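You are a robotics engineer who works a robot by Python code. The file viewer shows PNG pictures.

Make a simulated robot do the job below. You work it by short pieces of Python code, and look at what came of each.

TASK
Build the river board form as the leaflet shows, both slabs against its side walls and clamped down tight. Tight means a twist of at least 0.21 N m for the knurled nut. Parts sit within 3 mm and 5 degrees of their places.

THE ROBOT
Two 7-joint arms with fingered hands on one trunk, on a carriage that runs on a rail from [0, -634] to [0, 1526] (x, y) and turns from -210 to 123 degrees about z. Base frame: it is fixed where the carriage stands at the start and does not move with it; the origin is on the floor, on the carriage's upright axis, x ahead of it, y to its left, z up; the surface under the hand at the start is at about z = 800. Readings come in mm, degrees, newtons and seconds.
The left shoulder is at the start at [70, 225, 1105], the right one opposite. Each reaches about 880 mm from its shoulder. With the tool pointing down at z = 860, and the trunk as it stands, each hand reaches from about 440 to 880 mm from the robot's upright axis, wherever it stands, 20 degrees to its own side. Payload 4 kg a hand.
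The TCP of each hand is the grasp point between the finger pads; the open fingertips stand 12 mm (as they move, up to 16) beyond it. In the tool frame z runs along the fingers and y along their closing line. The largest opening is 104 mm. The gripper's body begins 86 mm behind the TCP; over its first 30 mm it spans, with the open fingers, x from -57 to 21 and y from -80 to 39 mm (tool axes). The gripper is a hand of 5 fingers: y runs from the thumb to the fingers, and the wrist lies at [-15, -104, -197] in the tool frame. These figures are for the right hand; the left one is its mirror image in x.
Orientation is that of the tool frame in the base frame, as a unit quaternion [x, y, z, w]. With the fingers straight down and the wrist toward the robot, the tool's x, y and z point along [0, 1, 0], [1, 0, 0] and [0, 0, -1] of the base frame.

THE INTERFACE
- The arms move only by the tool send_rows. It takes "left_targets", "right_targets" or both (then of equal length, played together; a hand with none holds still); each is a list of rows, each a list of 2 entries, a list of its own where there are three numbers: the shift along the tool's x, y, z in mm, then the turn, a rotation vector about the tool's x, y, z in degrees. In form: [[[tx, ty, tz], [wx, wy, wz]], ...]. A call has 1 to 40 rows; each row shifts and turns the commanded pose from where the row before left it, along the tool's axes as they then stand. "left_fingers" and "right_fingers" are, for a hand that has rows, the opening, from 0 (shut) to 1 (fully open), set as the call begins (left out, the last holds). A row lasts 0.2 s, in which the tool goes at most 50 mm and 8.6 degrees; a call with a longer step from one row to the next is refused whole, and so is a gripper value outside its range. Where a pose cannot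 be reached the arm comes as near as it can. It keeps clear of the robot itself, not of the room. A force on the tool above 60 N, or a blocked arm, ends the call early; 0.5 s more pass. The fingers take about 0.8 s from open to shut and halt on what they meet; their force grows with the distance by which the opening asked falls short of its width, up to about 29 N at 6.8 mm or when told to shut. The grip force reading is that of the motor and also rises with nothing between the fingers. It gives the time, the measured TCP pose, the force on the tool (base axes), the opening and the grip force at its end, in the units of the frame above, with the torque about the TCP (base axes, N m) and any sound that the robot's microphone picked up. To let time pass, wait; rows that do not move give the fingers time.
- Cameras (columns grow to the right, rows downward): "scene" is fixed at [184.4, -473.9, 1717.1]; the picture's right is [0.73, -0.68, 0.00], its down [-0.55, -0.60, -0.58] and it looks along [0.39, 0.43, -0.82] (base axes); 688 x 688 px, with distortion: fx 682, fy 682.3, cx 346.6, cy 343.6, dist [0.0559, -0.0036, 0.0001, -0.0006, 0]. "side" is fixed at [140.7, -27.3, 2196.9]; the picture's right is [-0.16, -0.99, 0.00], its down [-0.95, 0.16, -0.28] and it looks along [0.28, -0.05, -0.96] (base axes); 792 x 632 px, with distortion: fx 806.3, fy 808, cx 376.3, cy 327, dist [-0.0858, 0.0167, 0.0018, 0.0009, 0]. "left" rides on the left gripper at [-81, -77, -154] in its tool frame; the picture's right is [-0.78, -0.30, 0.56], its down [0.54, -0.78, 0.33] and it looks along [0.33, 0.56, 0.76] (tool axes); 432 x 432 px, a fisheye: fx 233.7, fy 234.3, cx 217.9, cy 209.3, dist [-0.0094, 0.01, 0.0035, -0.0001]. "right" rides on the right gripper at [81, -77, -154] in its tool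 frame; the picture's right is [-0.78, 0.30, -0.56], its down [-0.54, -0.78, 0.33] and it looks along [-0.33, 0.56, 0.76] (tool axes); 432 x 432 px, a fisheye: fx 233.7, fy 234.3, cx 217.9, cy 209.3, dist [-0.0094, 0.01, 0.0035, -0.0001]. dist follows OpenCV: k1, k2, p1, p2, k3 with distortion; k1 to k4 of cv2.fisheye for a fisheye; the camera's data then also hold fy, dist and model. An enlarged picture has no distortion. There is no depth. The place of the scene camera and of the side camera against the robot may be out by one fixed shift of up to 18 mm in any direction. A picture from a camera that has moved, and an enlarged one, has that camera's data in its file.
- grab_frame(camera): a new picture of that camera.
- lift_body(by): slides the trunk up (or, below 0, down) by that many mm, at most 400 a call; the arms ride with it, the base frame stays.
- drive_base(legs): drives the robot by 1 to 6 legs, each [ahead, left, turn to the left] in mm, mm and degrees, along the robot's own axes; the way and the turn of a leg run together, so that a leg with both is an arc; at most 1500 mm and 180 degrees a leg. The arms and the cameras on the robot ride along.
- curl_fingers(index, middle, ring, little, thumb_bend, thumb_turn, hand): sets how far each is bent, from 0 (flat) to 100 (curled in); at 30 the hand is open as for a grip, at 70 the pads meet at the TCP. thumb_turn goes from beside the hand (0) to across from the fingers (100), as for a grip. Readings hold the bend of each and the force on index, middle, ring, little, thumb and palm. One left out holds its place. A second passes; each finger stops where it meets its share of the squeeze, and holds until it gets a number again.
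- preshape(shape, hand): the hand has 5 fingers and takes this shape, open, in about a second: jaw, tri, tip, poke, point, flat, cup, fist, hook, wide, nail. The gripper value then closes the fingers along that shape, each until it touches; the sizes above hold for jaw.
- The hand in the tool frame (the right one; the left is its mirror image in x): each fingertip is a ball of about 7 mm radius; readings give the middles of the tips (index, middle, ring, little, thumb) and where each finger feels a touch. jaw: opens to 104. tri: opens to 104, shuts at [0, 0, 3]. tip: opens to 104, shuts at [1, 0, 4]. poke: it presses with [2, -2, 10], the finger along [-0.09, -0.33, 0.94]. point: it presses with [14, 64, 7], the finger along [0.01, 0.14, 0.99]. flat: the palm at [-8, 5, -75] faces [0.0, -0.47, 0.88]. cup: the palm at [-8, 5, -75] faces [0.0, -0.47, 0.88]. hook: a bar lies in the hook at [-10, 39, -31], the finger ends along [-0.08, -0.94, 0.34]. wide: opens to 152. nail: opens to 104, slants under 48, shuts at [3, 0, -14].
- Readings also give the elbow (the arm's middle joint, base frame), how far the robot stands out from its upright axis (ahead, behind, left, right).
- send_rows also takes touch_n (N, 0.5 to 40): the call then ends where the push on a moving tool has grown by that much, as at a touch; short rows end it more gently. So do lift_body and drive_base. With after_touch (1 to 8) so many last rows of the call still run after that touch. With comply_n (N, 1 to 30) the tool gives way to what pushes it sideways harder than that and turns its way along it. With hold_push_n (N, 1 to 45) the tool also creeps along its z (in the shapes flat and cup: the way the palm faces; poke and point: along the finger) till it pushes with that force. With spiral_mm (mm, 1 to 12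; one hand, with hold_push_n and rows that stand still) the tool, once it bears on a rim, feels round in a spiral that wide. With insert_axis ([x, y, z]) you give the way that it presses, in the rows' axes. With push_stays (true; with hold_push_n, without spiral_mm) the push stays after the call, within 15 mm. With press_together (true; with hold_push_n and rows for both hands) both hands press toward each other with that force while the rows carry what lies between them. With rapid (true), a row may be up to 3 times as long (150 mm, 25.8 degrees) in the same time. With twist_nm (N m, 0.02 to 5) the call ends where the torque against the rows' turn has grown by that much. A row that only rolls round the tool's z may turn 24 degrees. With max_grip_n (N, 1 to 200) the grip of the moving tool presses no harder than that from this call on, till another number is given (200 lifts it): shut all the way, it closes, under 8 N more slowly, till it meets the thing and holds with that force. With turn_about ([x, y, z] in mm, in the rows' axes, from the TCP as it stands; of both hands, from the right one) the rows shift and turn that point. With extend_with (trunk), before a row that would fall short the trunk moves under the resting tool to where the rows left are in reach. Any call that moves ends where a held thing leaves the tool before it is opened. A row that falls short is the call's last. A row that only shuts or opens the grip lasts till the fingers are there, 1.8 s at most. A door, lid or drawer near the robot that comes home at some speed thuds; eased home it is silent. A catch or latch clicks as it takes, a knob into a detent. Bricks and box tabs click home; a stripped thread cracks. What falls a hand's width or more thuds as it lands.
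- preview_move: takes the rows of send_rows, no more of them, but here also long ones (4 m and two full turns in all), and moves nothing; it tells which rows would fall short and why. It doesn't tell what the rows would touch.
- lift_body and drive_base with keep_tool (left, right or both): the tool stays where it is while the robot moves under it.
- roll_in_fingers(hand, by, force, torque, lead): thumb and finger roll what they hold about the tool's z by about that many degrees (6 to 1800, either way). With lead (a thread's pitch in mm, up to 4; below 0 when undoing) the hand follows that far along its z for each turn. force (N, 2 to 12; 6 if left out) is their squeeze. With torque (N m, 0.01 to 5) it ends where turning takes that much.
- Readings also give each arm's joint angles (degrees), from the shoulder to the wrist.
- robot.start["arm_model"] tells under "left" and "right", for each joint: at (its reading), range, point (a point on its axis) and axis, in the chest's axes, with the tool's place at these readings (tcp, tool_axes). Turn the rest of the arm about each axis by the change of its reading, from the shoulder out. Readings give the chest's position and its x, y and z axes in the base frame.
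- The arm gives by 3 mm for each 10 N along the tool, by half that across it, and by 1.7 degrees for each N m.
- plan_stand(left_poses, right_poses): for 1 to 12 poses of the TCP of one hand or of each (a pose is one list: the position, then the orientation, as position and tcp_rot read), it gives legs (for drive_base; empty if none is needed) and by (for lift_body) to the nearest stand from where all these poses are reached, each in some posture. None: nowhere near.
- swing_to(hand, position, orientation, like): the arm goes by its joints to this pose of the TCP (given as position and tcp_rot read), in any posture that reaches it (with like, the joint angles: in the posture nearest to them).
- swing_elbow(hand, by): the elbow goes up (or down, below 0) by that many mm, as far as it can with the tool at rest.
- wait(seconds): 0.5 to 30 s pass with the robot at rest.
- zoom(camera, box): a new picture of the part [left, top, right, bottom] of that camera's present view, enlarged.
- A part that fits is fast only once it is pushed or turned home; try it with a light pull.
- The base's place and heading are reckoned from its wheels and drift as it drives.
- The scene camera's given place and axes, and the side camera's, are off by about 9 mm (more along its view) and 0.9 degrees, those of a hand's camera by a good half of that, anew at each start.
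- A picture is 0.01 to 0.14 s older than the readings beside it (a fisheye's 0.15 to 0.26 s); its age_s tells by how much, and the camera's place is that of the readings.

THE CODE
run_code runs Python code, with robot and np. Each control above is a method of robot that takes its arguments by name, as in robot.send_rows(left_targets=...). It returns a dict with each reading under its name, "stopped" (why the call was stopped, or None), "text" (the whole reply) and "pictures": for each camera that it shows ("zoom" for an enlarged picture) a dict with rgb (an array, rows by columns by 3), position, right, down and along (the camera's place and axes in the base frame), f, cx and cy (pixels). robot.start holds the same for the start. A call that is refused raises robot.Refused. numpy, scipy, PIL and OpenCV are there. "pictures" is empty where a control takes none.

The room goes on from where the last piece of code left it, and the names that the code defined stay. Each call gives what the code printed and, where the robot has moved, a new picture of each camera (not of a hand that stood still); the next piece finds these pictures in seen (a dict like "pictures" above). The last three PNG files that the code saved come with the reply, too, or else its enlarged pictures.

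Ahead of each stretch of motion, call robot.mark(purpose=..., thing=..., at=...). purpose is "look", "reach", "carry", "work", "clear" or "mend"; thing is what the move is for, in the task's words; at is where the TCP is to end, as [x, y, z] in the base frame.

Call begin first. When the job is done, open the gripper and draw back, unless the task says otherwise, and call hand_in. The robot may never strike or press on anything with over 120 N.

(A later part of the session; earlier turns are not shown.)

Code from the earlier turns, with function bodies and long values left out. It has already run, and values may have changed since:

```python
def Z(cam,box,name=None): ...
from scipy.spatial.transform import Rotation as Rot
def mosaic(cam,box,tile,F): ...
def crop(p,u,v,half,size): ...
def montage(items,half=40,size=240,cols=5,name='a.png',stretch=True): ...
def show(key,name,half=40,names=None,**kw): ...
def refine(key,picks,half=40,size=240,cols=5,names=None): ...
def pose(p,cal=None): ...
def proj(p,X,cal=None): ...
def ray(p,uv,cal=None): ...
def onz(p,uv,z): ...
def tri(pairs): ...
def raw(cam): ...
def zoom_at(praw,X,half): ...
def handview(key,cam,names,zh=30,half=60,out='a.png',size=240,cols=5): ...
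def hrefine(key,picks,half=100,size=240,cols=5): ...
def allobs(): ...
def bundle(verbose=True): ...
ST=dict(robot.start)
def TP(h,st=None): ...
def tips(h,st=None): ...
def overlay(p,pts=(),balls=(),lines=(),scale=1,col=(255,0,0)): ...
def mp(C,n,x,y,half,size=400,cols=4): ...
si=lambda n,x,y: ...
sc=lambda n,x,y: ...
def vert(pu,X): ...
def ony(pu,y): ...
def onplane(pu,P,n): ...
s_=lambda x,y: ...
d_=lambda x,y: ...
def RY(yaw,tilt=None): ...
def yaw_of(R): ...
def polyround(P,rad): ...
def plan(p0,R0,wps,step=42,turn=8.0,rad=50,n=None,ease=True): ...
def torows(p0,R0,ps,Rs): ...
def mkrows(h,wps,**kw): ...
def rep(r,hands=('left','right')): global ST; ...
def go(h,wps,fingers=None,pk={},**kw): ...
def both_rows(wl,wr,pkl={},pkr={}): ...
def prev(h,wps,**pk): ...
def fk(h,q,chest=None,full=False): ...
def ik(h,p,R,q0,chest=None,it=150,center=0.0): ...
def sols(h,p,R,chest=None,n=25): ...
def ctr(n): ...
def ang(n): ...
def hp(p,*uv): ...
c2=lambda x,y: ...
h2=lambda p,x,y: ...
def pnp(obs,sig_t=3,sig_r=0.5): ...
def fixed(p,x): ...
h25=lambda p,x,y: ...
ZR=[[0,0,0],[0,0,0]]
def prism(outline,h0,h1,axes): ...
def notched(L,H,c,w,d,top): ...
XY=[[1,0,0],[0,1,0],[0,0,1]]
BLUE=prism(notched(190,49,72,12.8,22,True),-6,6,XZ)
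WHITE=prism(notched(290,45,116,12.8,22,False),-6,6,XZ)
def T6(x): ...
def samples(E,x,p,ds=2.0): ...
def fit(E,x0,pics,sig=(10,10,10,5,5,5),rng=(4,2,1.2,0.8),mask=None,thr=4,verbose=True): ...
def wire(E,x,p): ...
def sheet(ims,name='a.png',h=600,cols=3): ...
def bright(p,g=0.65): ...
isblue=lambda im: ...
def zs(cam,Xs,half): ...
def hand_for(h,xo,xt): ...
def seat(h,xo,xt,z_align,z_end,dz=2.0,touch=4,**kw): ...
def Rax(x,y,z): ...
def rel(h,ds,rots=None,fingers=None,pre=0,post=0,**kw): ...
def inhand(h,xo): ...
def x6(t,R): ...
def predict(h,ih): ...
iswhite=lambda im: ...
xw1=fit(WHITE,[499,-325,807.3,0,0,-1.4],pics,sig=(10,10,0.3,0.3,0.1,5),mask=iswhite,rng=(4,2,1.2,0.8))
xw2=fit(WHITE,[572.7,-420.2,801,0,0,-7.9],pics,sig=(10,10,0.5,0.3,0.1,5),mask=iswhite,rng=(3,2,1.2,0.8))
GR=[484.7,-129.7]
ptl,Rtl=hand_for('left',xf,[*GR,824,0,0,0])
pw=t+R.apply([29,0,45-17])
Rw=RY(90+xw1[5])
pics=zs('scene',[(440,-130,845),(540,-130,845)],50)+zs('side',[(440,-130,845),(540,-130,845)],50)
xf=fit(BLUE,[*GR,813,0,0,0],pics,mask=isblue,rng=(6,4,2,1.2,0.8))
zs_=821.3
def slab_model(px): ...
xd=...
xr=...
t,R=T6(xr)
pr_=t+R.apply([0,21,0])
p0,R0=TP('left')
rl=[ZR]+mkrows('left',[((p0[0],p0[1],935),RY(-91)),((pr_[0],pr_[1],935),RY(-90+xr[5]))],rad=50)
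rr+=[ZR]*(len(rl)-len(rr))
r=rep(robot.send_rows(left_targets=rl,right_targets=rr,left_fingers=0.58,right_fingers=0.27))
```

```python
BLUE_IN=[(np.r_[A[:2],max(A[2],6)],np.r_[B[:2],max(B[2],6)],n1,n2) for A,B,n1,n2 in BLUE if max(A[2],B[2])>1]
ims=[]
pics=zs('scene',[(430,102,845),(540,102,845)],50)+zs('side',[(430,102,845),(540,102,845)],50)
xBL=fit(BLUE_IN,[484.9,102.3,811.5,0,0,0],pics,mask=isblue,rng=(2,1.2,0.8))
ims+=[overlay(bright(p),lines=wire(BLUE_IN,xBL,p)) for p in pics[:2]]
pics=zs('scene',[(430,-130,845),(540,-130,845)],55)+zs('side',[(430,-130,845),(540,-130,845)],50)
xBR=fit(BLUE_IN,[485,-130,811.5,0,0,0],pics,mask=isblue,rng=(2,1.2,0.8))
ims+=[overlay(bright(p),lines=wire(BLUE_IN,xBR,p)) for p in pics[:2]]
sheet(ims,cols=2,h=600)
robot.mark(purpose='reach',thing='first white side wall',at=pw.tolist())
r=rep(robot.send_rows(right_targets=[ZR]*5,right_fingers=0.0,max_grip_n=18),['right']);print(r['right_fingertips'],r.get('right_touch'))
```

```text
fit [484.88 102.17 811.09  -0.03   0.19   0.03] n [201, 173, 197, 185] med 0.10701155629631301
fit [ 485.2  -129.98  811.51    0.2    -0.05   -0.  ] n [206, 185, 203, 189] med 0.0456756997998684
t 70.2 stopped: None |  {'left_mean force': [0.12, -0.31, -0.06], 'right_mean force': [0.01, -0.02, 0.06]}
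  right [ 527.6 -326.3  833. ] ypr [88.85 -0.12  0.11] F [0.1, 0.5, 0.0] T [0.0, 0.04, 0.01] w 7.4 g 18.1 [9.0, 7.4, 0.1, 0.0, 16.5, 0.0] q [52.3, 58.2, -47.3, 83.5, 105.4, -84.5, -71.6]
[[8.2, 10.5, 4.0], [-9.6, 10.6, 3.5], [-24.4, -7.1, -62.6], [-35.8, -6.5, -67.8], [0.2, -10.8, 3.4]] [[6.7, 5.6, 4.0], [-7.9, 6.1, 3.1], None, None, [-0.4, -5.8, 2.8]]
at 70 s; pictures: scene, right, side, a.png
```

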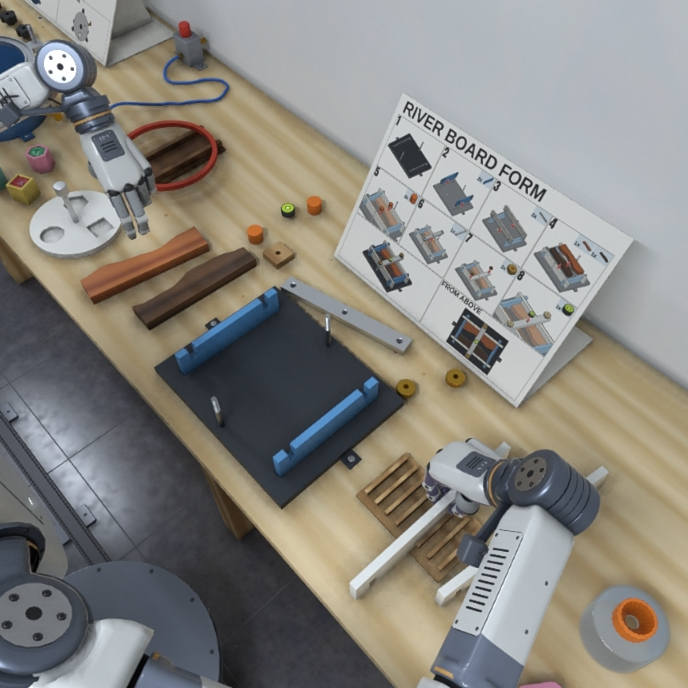

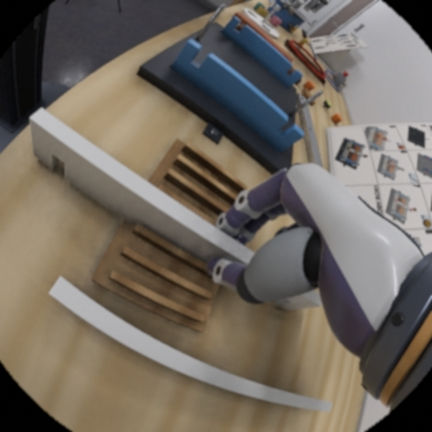

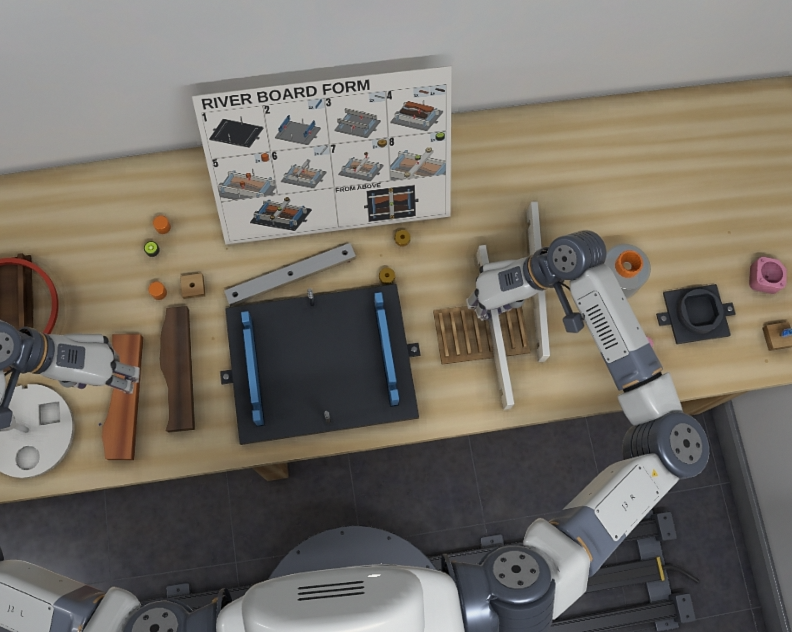

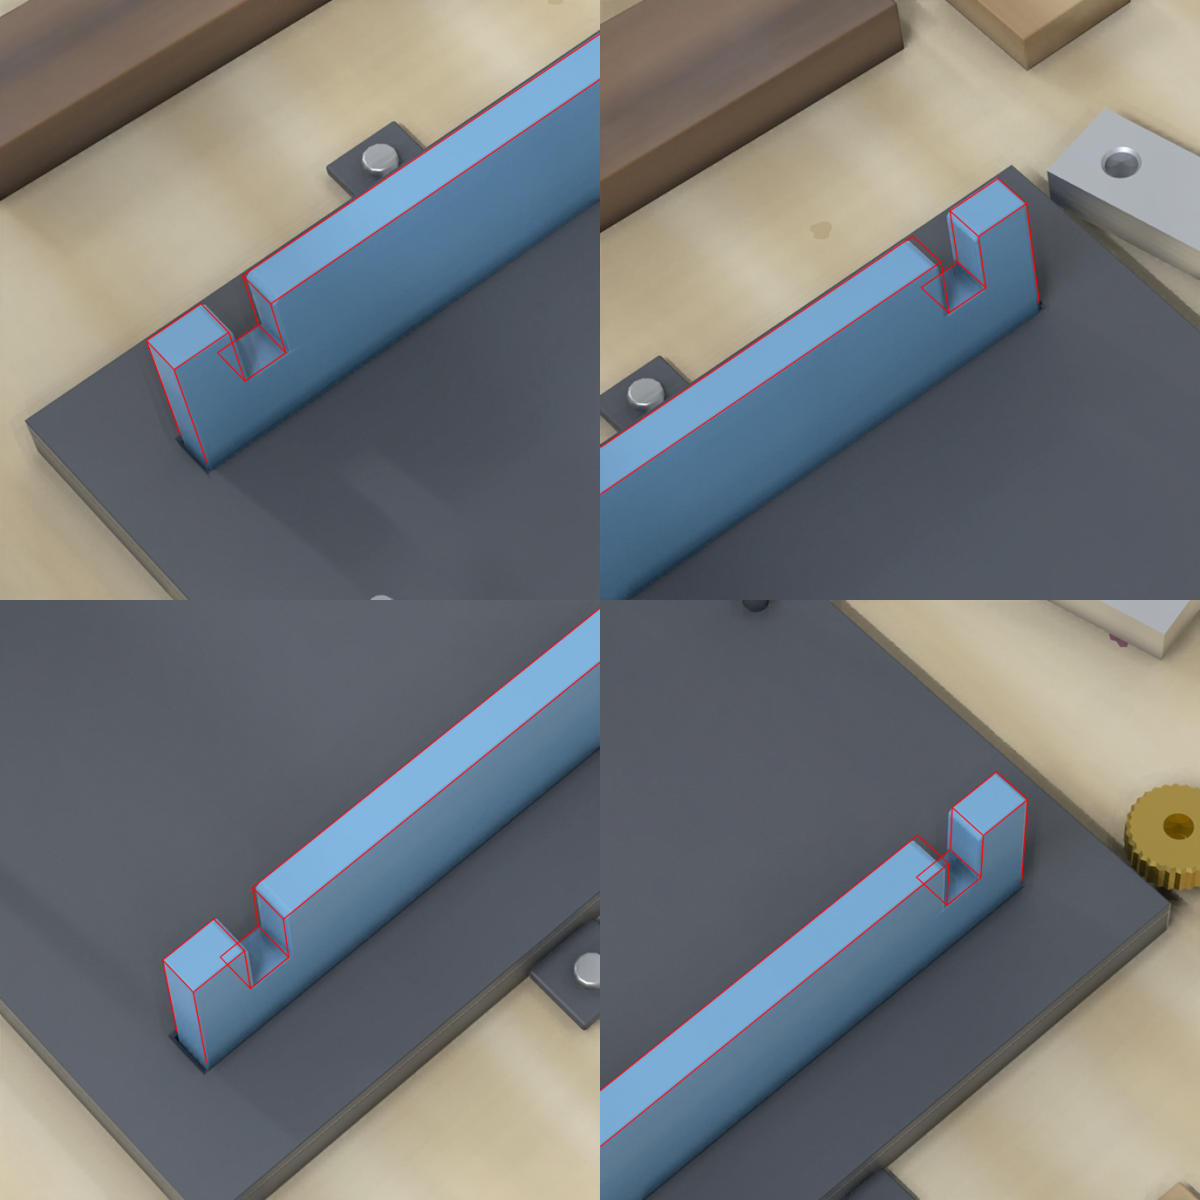

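```python
ih=inhand('right',xw1);p0,R0=TP('right');print(ih[0])
XW_F=np.array([556.9,-13.9,815.7,0,0,-90]);XW_N=np.array([413.1,-13.9,815.7,0,0,-90])
def carry_pose(h,ih,xt):
    t,R=T6(xt);Rt=R*ih[1].inv();return t-Rt.apply(ih[0]),Rt
tl=Rot.from_rotvec([0,np.radians(1.8),0])
pt,Rt=carry_pose('right',ih,XW_F+[0,0,58,0,0,0]);Rt=Rt*tl;print(pt,yaw_of(Rt))
a,b=plan(p0,R0,[(p0+[0,0,16],R0*tl)],n=3,ease=False)
ps,Rs=plan(a[-1],b[-1],[((p0[0],p0[1]+5,942),R0*tl),((pt[0]-8,pt[1]-20,942),Rt),(pt,Rt)],rad=45,step=32,turn=7)
rows=torows(p0,R0,np.vstack([a,ps]),Rot.concatenate([b,Rs]))+[ZR]
print(len(rows),robot.preview_move(right_targets=rows)['text'])
C=np.array([[x,y,z] for x in(-145,145) for y in(-6,6) for z in(0,45)])
for p,R in list(zip(ps,Rs)):
    W=p+R.apply(ih[0]+ih[1].apply(C));print(p.round(),W[0].round(),W[4].round())
```

```text
[28.67  0.7  25.62]
[556.26 -42.42 899.5 ] [0.1  0.03 1.45]
24 every row is in reach
right fingertips at the last pose, as now bent (base frame): [[567.0, -34.0, 898.0], [567.0, -51.0, 899.0], [550.0, -69.0, 964.0], [550.0, -80.0, 969.0], [546.0, -42.0, 899.0]]
[ 528. -326.  858.] [ 353. -327.  839.] [ 643. -334.  828.]
[ 528. -325.  880.] [ 353. -326.  860.] [ 643. -332.  850.]
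[ 528. -322.  911.] [ 353. -323.  891.] [ 643. -330.  881.]
[ 529. -305.  935.] [ 355. -306.  916.] [ 644. -312.  905.]
[ 530. -295.  940.] [ 356. -276.  920.] [ 643. -316.  910.]
[ 531. -281.  942.] [ 361. -242.  922.] [ 641. -316.  912.]
[ 532. -262.  942.] [ 368. -203.  922.] [ 638. -310.  912.]
[ 534. -242.  942.] [ 378. -165.  922.] [ 633. -302.  912.]
[ 535. -223.  942.] [ 390. -127.  922.] [ 627. -293.  912.]
[ 537. -203.  942.] [404. -91. 922.] [ 620. -284.  912.]
[ 539. -183.  942.] [419. -56. 922.] [ 611. -273.  912.]
[ 540. -164.  942.] [437. -23. 922.] [ 601. -262.  912.]
[ 542. -144.  942.] [456.   8. 922.] [ 591. -248.  912.]
[ 543. -124.  942.] [476.  37. 922.] [ 580. -234.  912.]
[ 545. -105.  942.] [497.  63. 922.] [ 568. -218.  912.]
[546. -92. 941.] [518.  80. 920.] [ 556. -207.  911.]
[547. -83. 939.] [539.  91. 918.] [ 543. -199.  909.]
[551. -59. 925.] [546. 115. 904.] [ 546. -175.  895.]
[555. -46. 908.] [549. 128. 887.] [ 549. -162.  878.]
[556. -42. 899.] [551. 132. 879.] [ 551. -158.  870.]
at 70 s; pictures: scene, side
```

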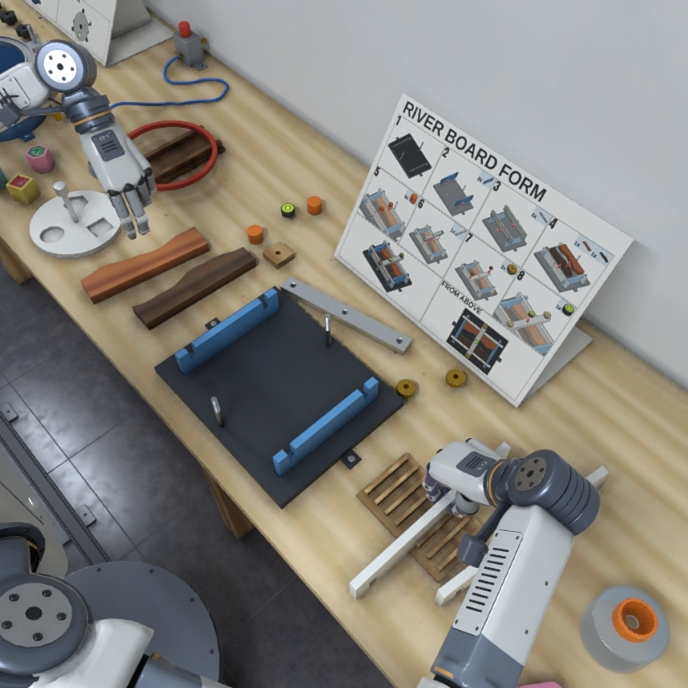

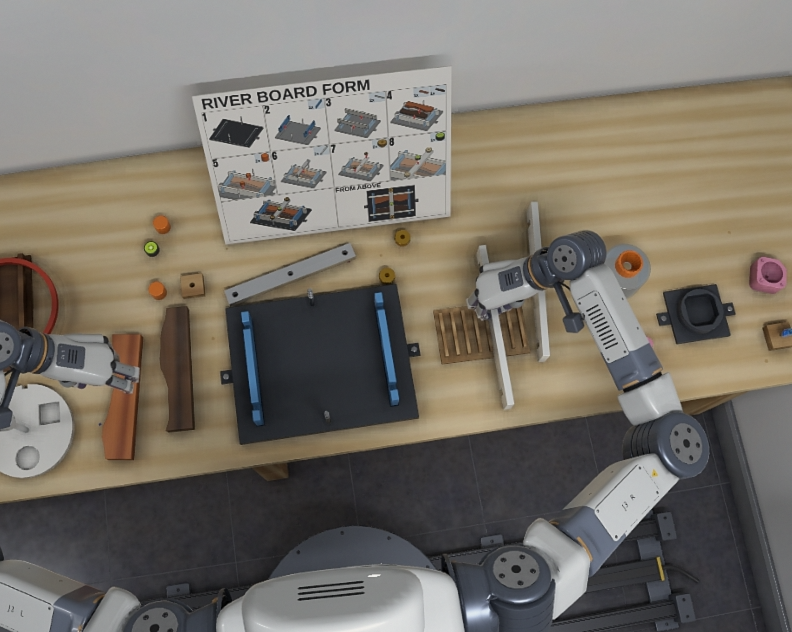

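```python
robot.mark(purpose='carry',thing='first white side wall',at=[556.3,-42.4,841])
r=rep(robot.send_rows(right_targets=rows[:5]),['right']);print(r.get('right_touch'))
xp=predict('right',ih);print(xp)
pics=zs('scene',[(400,-325,860)],55)+zs('side',[(385,-325,860),(610,-325,860)],50)
x=fit(WHITE,xp+[0,0,-1,0,-1.8,0],pics,mask=iswhite,rng=(6,4,2,1.2,0.8))
sheet([overlay(bright(p),lines=wire(WHITE,x,p)) for p in pics],cols=3,h=450)
```

```text
t 71.7 stopped: None |  {}
  right [ 527.5 -326.1  882.9] ypr [88.73  1.94  0.37] F [1.0, -0.2, -1.2] T [0.03, -0.06, -0.06] w 7.3 g 17.5 [8.9, 7.6, 0.0, 0.0, 16.4, 0.1] q [57.4, 57.6, -46.1, 83.1, 106.9, -91.0, -66.9]
[[7.7, 5.7, 4.3], [-8.8, 6.3, 3.2], None, None, [0.3, -5.9, 3.3]]
[ 498.   -324.61  858.27    0.34    2.3    -1.36]
fit [ 499.48 -324.69  854.38   -1.25   -0.84   -1.84] n [201, 170, 88] med 0.02066950422291916
at 72 s; pictures: scene, right, side, a.png
```

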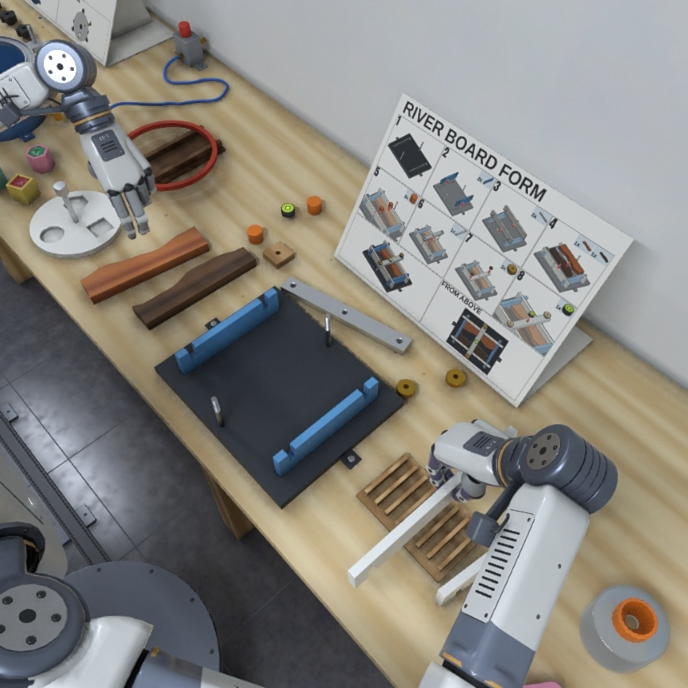

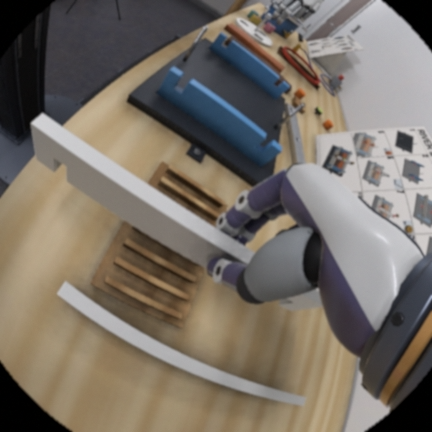

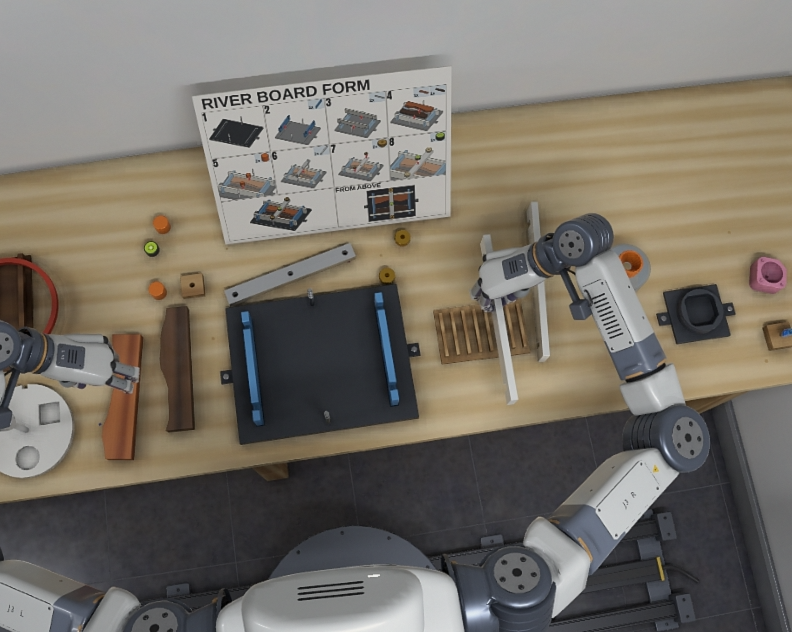

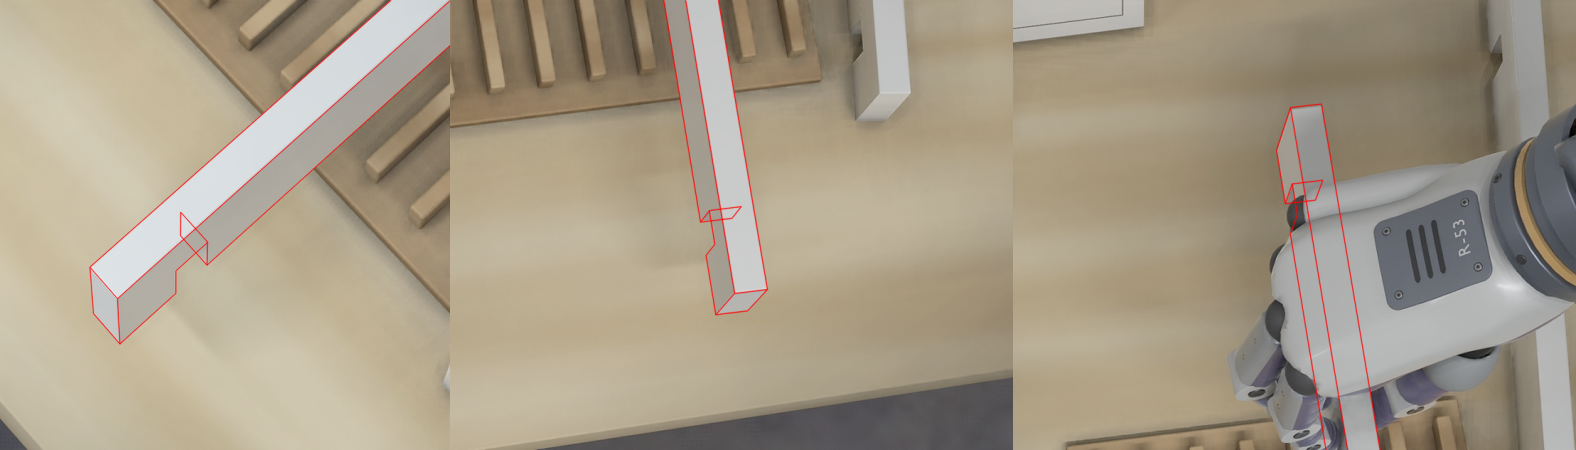

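```python
ih=inhand('right',x);p0,R0=TP('right')
pt,Rt=carry_pose('right',ih,XW_F+[0,0,56,0,0,0]);print(pt,yaw_of(Rt))
Rl=carry_pose('right',ih,[0,0,0,0,0,-2])[1]
rows=mkrows('right',[((p0[0],p0[1]+5,942),Rl),((pt[0]-8,pt[1]-20,942),Rt),(pt,Rt)],rad=45,step=32,turn=7)+[ZR]
r=rep(robot.send_rows(right_targets=rows),['right']);print(r.get('right_touch'))
```

```text
[555.78 -42.37 899.79] [ 0.64 -1.55  2.79]
t 76.0 stopped: None |  {}
  right [555.  -44.3 897.3] ypr [ 0.85 -1.76  2.77] F [-1.2, 0.7, -1.9] T [-0.05, -0.02, -0.01] w 6.9 g 18.3 [8.7, 7.5, 0.1, 0.0, 16.2, 0.1] q [66.8, 27.0, -66.1, 111.2, 37.7, -94.5, 69.7]
[[8.7, 5.8, 3.8], [-9.3, 6.2, 3.4], None, None, [0.6, -5.7, 2.9]]
at 76 s; pictures: scene, right, side
```

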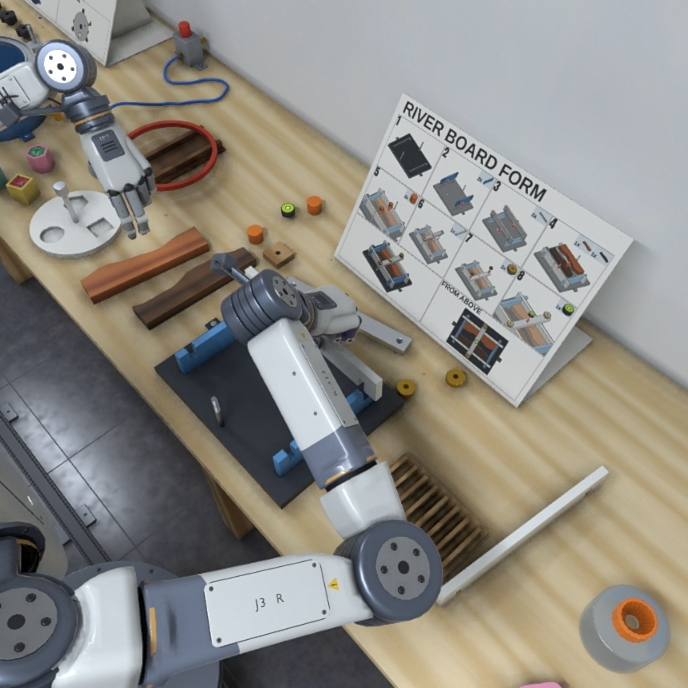

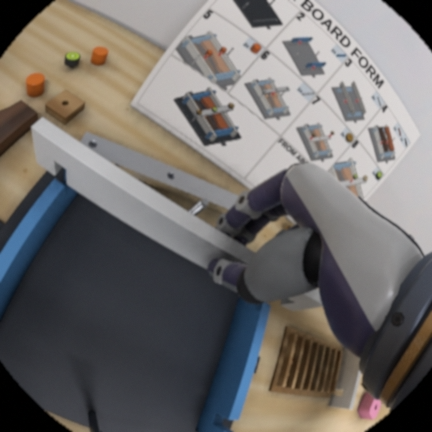

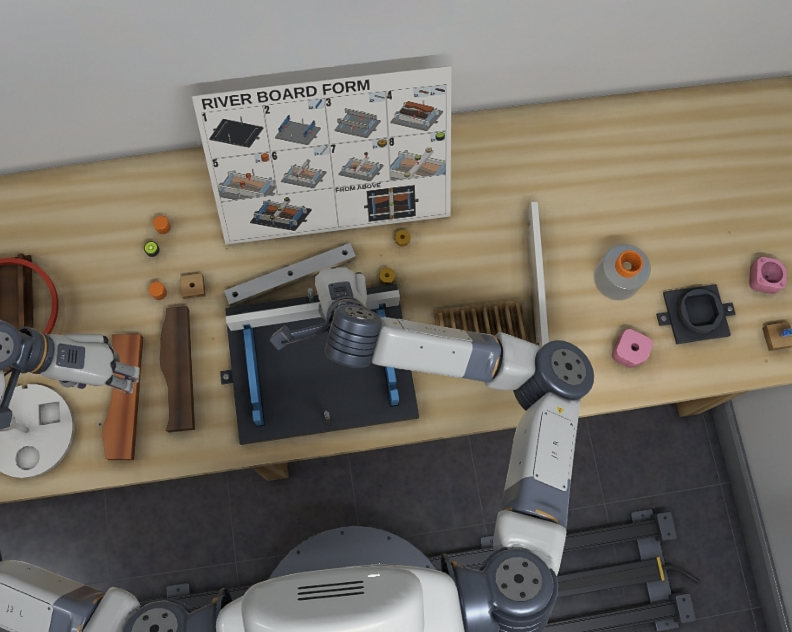

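```python
def wfit(x0,xc,z,rng=(6,4,2,1.2,0.8),E=None):
    pics=zs('scene',[(xc,90,z),(xc,-118,z)],52)+zs('side',[(xc,90,z),(xc,-118,z)],50)
    x=fit(E or WHITE,x0,pics,mask=iswhite,rng=rng)
    sheet([overlay(bright(p),lines=wire(E or WHITE,x,p)) for p in pics],cols=2,h=520);return x
xp=predict('right',ih);print(xp)
x=wfit(xp,557,880)
```

```text
[556.13 -15.85 869.2    0.22  -0.03 -89.8 ]
fit [554.63 -16.56 867.73  -0.26  -1.24 -89.87] n [56, 215, 261, 86] med 0.10952756139777253
at 76 s; pictures: a.png
```

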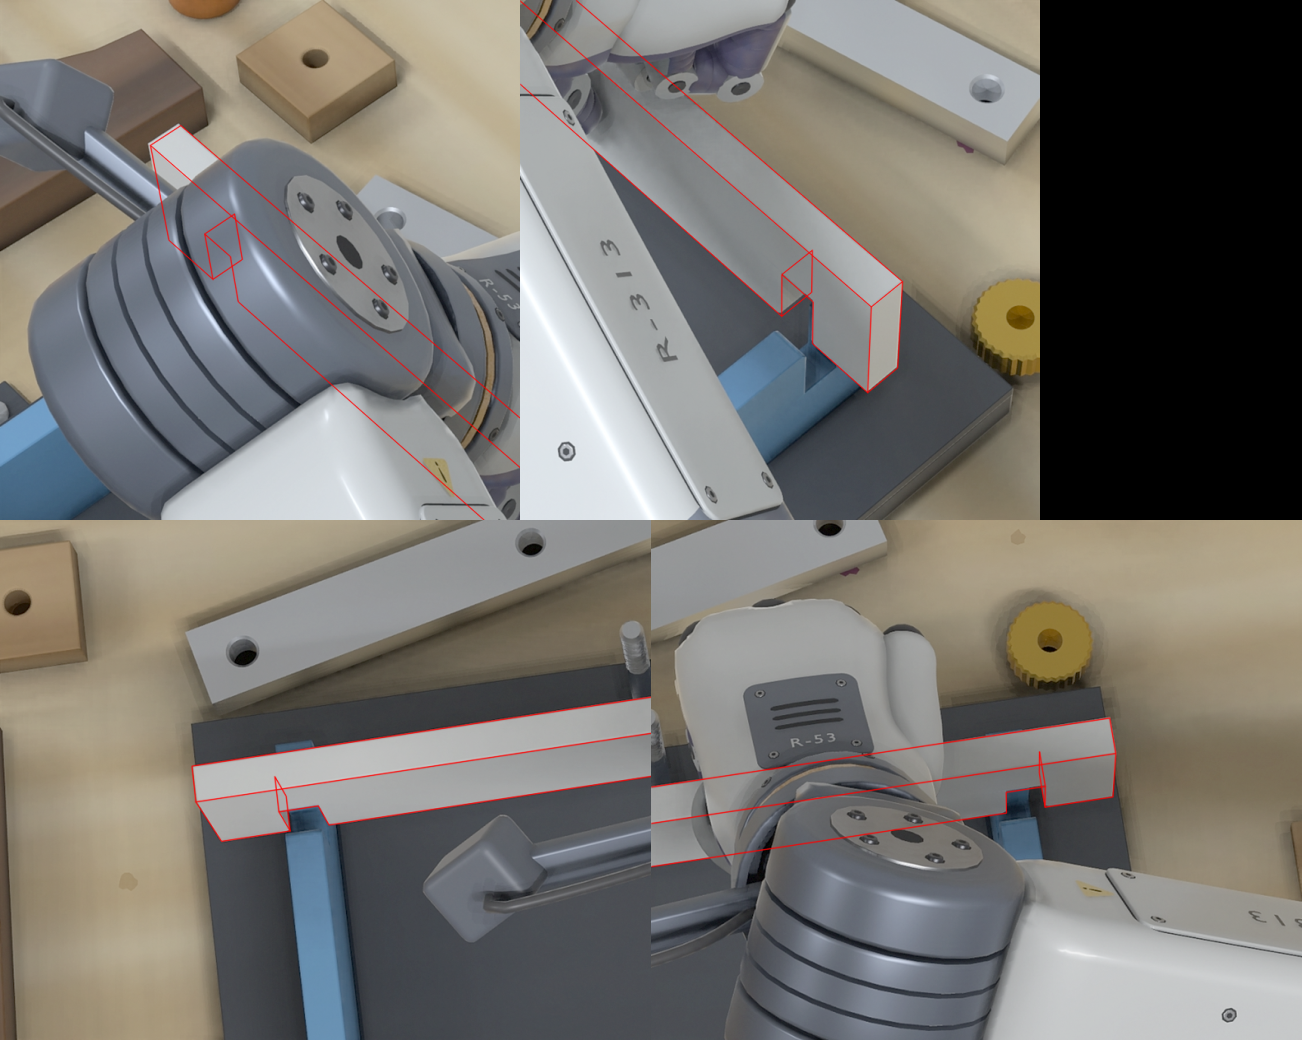

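```python
r=seat('right',x,XW_F+[0,0,0,0,0.2,0],865,845,dz=4,touch=3)
x=wfit(np.r_[XW_F[:2],845,0,0,-90],557,860)
```

```text
t 77.6 stopped: None |  {}
  right [557.2 -39.4 875. ] ypr [ 0.96 -1.75  4.39] F [1.0, -1.3, -1.3] T [-0.01, 0.01, 0.02] w 6.9 g 17.4 [8.7, 7.6, 0.0, 0.0, 16.3, 0.0] q [64.0, 27.2, -66.9, 110.5, 35.0, -91.0, 70.5]
fit [557.49 -11.44 843.66  -0.25  -1.07 -89.9 ] n [67, 174, 258, 73] med 0.0922069176081048
at 78 s; pictures: scene, right, side, a.png
```

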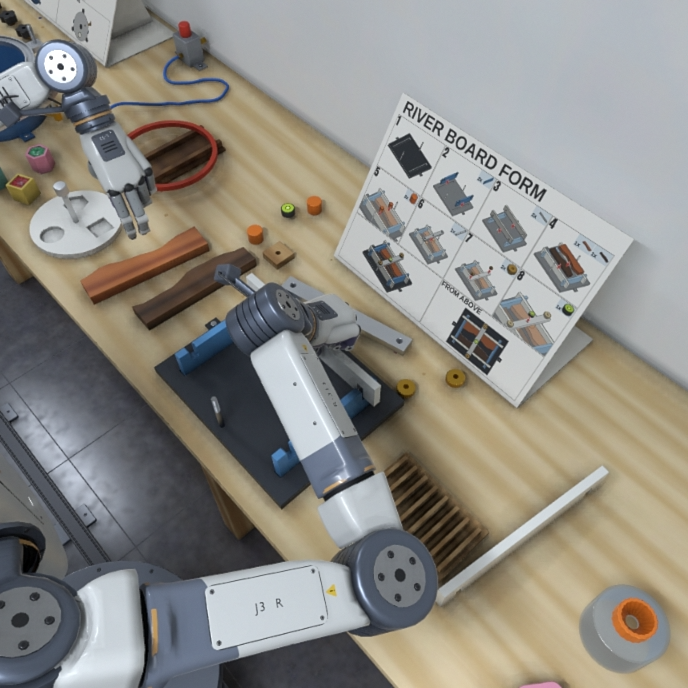

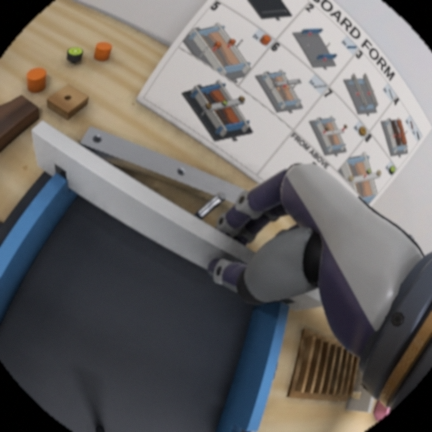

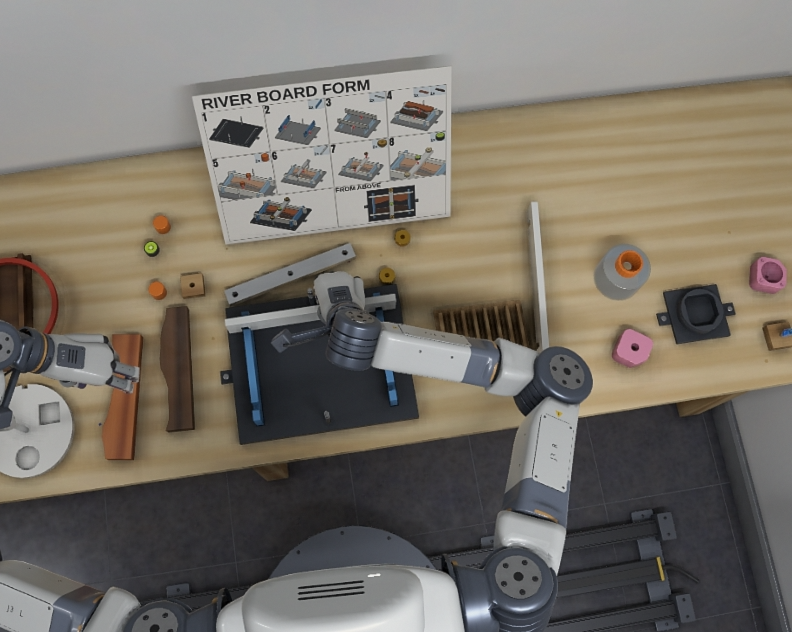

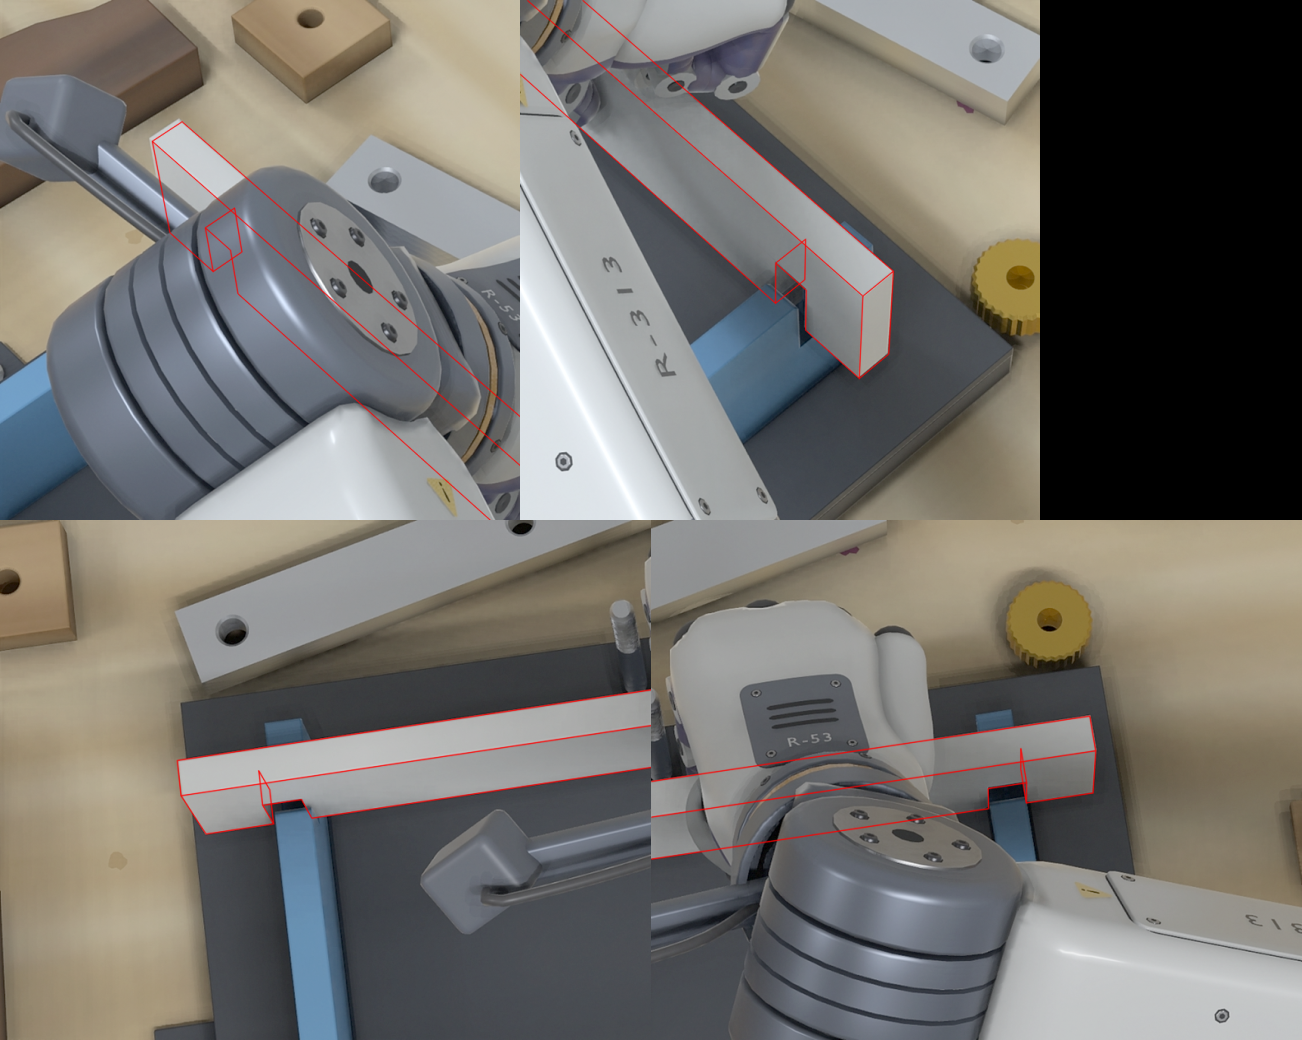

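```python
r=seat('right',x,XW_F+[0.2,0,0,0,0,0],843.5,812,dz=3,touch=5)
x=wfit(predict('right',ih) if False else np.r_[XW_F[:2],TP('right')[0][2]-31,0,0,-90],557,850)
```

```text
t 80.4 stopped: None |  {}
  right [556.5 -41.2 843.2] ypr [ 0.66 -2.16  5.12] F [0.2, -0.2, 0.9] T [-0.05, 0.03, -0.02] w 6.8 g 18.0 [9.0, 7.5, 0.0, 0.1, 17.0, 0.0] q [61.5, 28.5, -69.0, 110.2, 32.2, -87.2, 72.0]
fit [556.57 -13.55 815.04  -0.    -0.41 -90.13] n [85, 133, 180, 71] med 0.10479387531427423
at 80 s; pictures: scene, right, side, a.png
```

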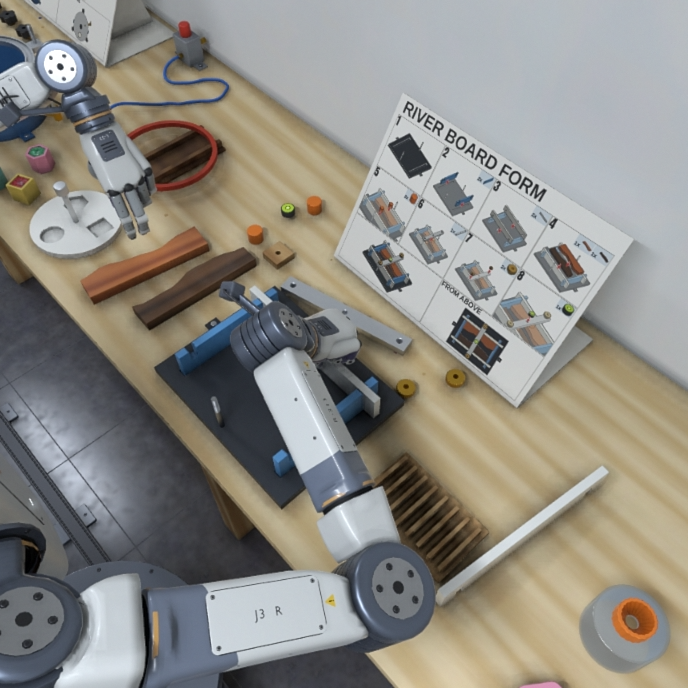

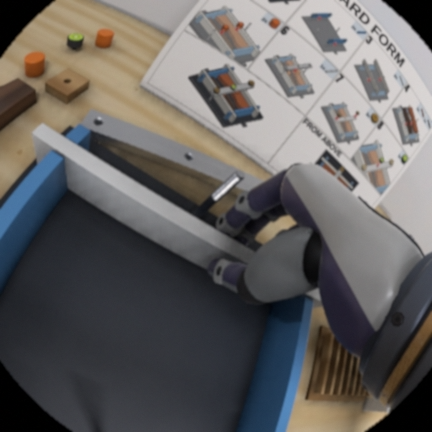

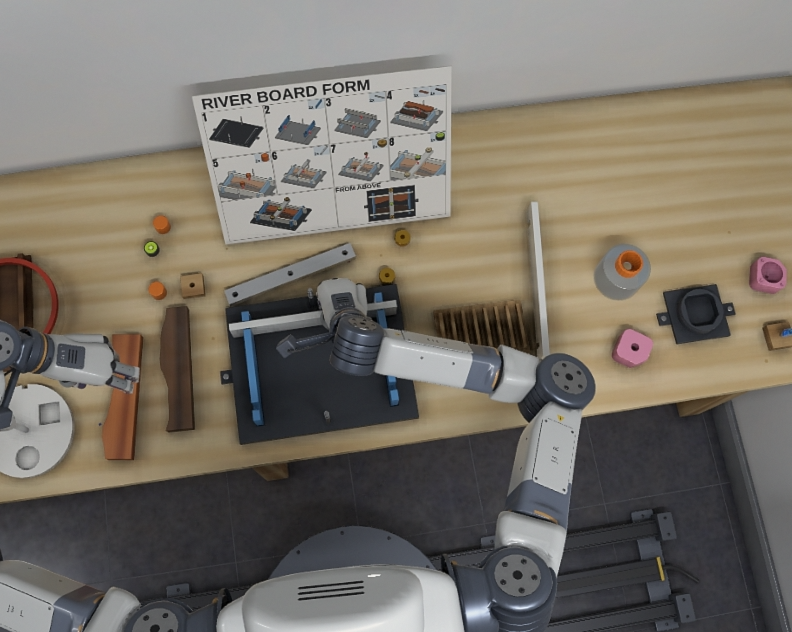

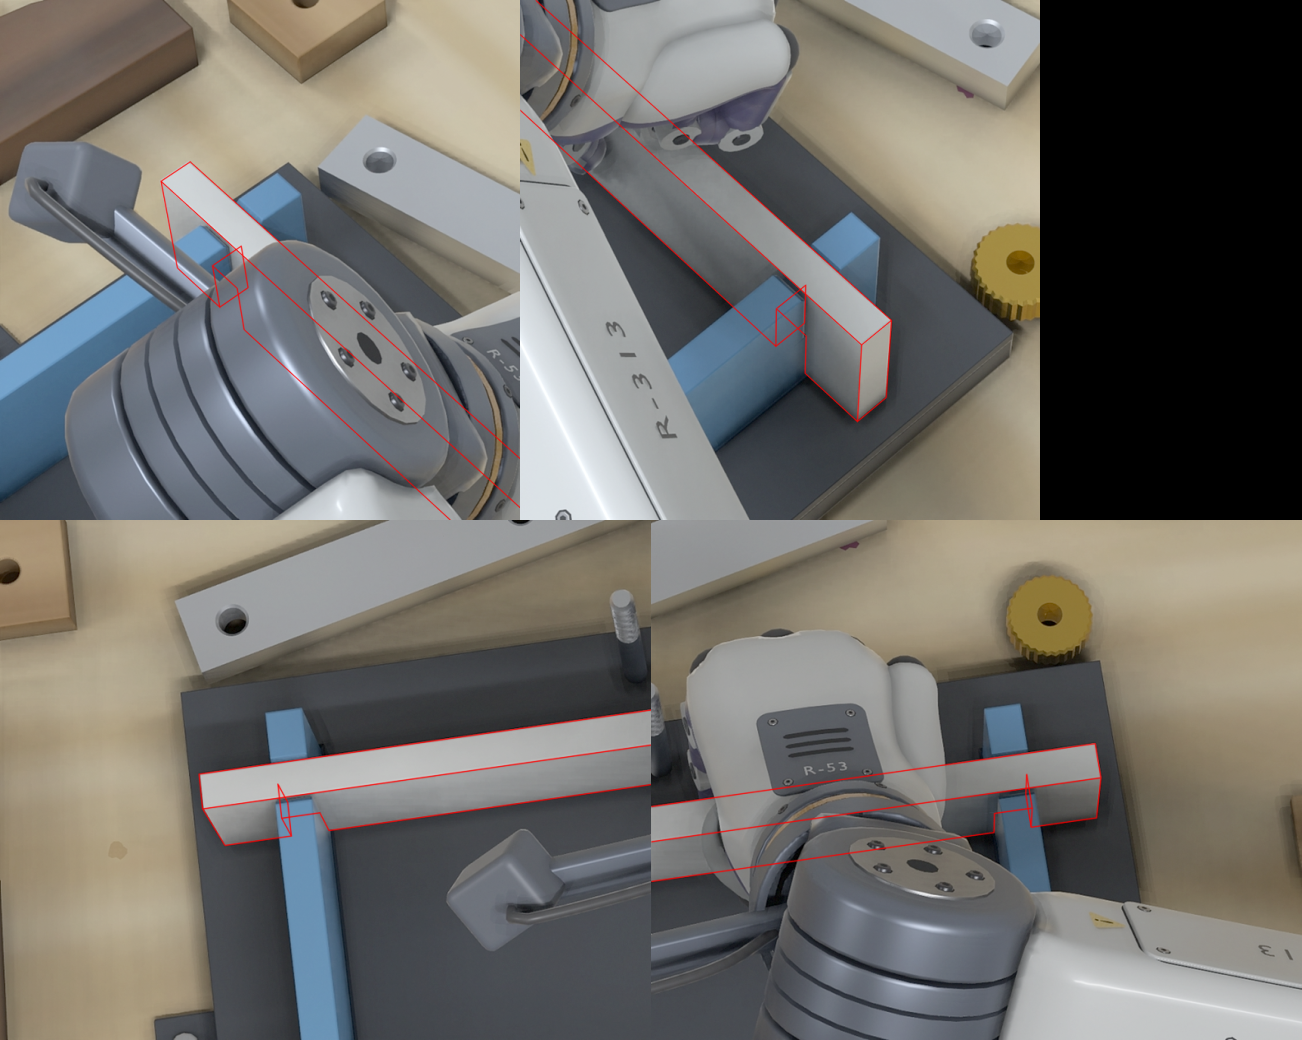

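```python
t,R=T6(xw2);pw=t+R.apply([27,0,45-17]);Rw=RY(90+xw2[5]);print(pw)
p0,R0=TP('right')
wps=[((p0[0]-1,p0[1]-4,925),RY(3)),((pw[0],pw[1],925),Rw),(pw,Rw)]
rows=[ZR]+mkrows('right',wps,rad=45,step=42)+[ZR]
print(len(rows),robot.preview_move(right_targets=rows)['text'])
print(ik('right',np.array([413,-41,843.]),RY(0,[0,4,0]),ST['right_joint angles']))
robot.mark(purpose='reach',thing='second white side wall',at=pw.tolist())
r=rep(robot.send_rows(right_targets=rows,right_fingers=0.28),['right']);print(R.inv().apply(tips('right')[[0,1,4]]-t))
```

```text
[ 599.31 -423.96  829.37]
19 every row is in reach
right fingertips at the last pose, as now bent (base frame): [[593.0, -414.0, 824.0], [611.0, -417.0, 824.0], [624.0, -433.0, 894.0], [635.0, -435.0, 899.0], [598.0, -436.0, 825.0]]
(array([  56.46,   29.22,  -72.97,  134.39,   29.02, -106.14,   86.12]), np.float64(0.00011314538103806829))
t 85.3 stopped: None |  {}
  right [ 598.6 -426.8  828.6] ypr [81.74 -0.02  0.23] F [-0.3, -0.1, -0.5] T [0.0, -0.04, -0.01] w 28.8 g 0.1 [0.0, 0.0, 0.0, 0.1, 0.0, 0.0] q [64.1, 49.8, -51.2, 48.9, 102.8, -91.5, -87.5]
[[ 18.94  18.67  23.14]
 [ 36.03  18.16  23.31]
 [ 26.77 -25.19  24.16]]
at 85 s; pictures: scene, right, side
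```

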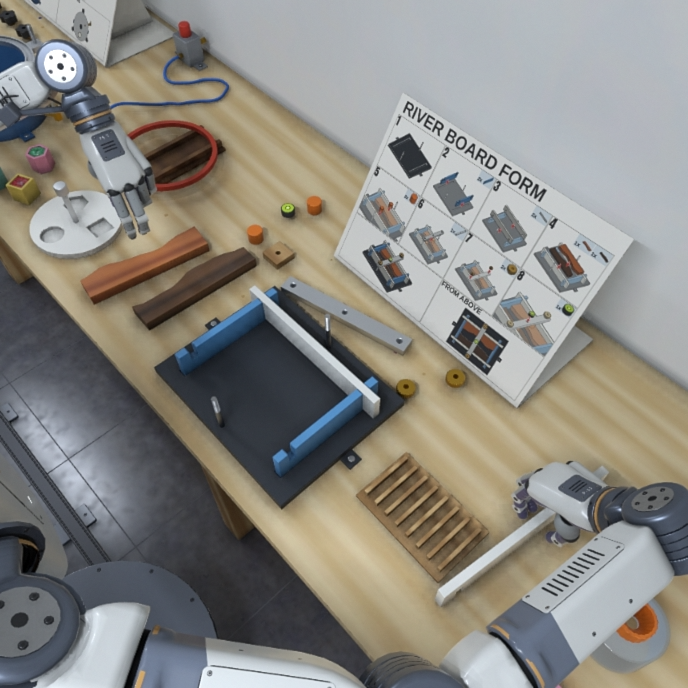

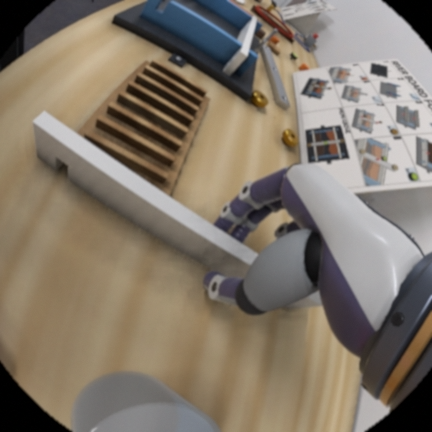

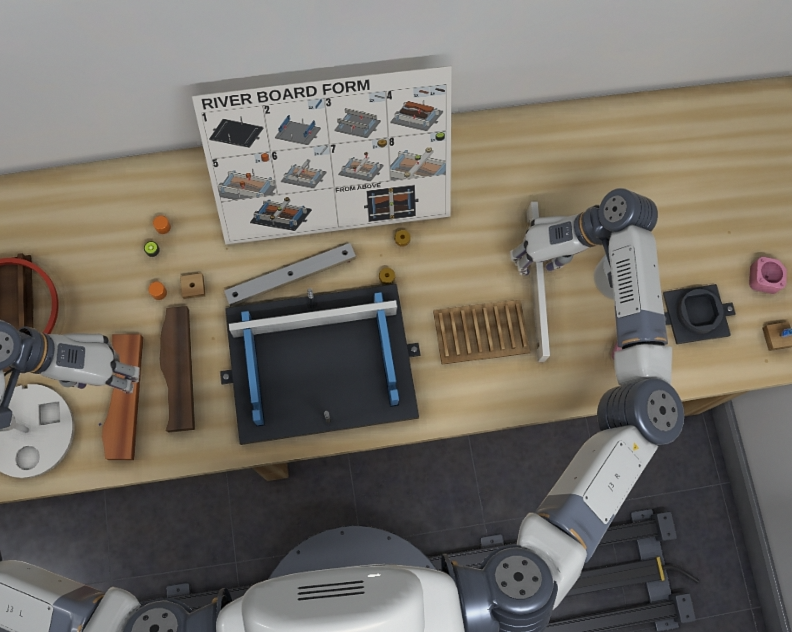

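```python
xWF=wfit([556.7,-13.7,815.5,0,0,-90],557,850,rng=(2,1.2,0.8))
r=rel('right',[(0.4,2.7,1.5)],pre=0,post=1)
r=rep(robot.send_rows(right_targets=[ZR]*5,right_fingers=0.0,max_grip_n=18),['right']);print(r['right_fingertips'],r.get('right_touch'))
pics=zs('scene',[(460,-400,830)],55)+zs('side',[(460,-400,830),(690,-435,830)],50)
xw2=fit(WHITE,xw2,pics,mask=iswhite,rng=(4,2,1.2,0.8))
```

```text
fit [556.66 -13.51 814.38   0.3   -0.16 -90.19] n [226, 250, 196, 198] med 0.03311201710956074
t 86.0 stopped: None |  {}
  right [ 599.2 -423.   829.3] ypr [81.85 -0.02  0.23] F [-1.1, 0.5, 0.2] T [0.02, 0.01, 0.0] w 28.8 g 0.0 [0.0, 0.0, 0.1, 0.0, 0.1, 0.0] q [64.3, 49.8, -51.0, 49.5, 102.7, -91.5, -86.9]
t 88.0 stopped: None |  {'left_mean force': [0.04, 0.17, 0.11], 'right_mean force': [0.12, -0.01, 0.06]}
  right [ 598.9 -423.5  829.3] ypr [81.74  0.21  0.25] F [-0.4, -0.4, 0.3] T [0.02, 0.04, -0.03] w 5.9 g 17.9 [9.4, 7.4, 0.0, 0.1, 16.6, 0.1] q [64.3, 49.8, -51.0, 49.5, 102.7, -91.6, -86.9]
[[8.4, 8.6, 4.0], [-10.3, 9.3, 3.4], [-25.1, -7.5, -62.6], [-36.0, -6.6, -68.9], [-1.2, -13.4, 3.0]] [[8.2, 3.8, 4.0], [-10.0, 4.0, 2.5], None, None, [-0.9, -8.3, 2.3]]
fit [ 573.43 -421.06  801.08   -0.52   -0.08   -7.84] n [176, 148, 68] med 0.024077817210257854
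at 88 s; pictures: scene, right, side, a.png
```

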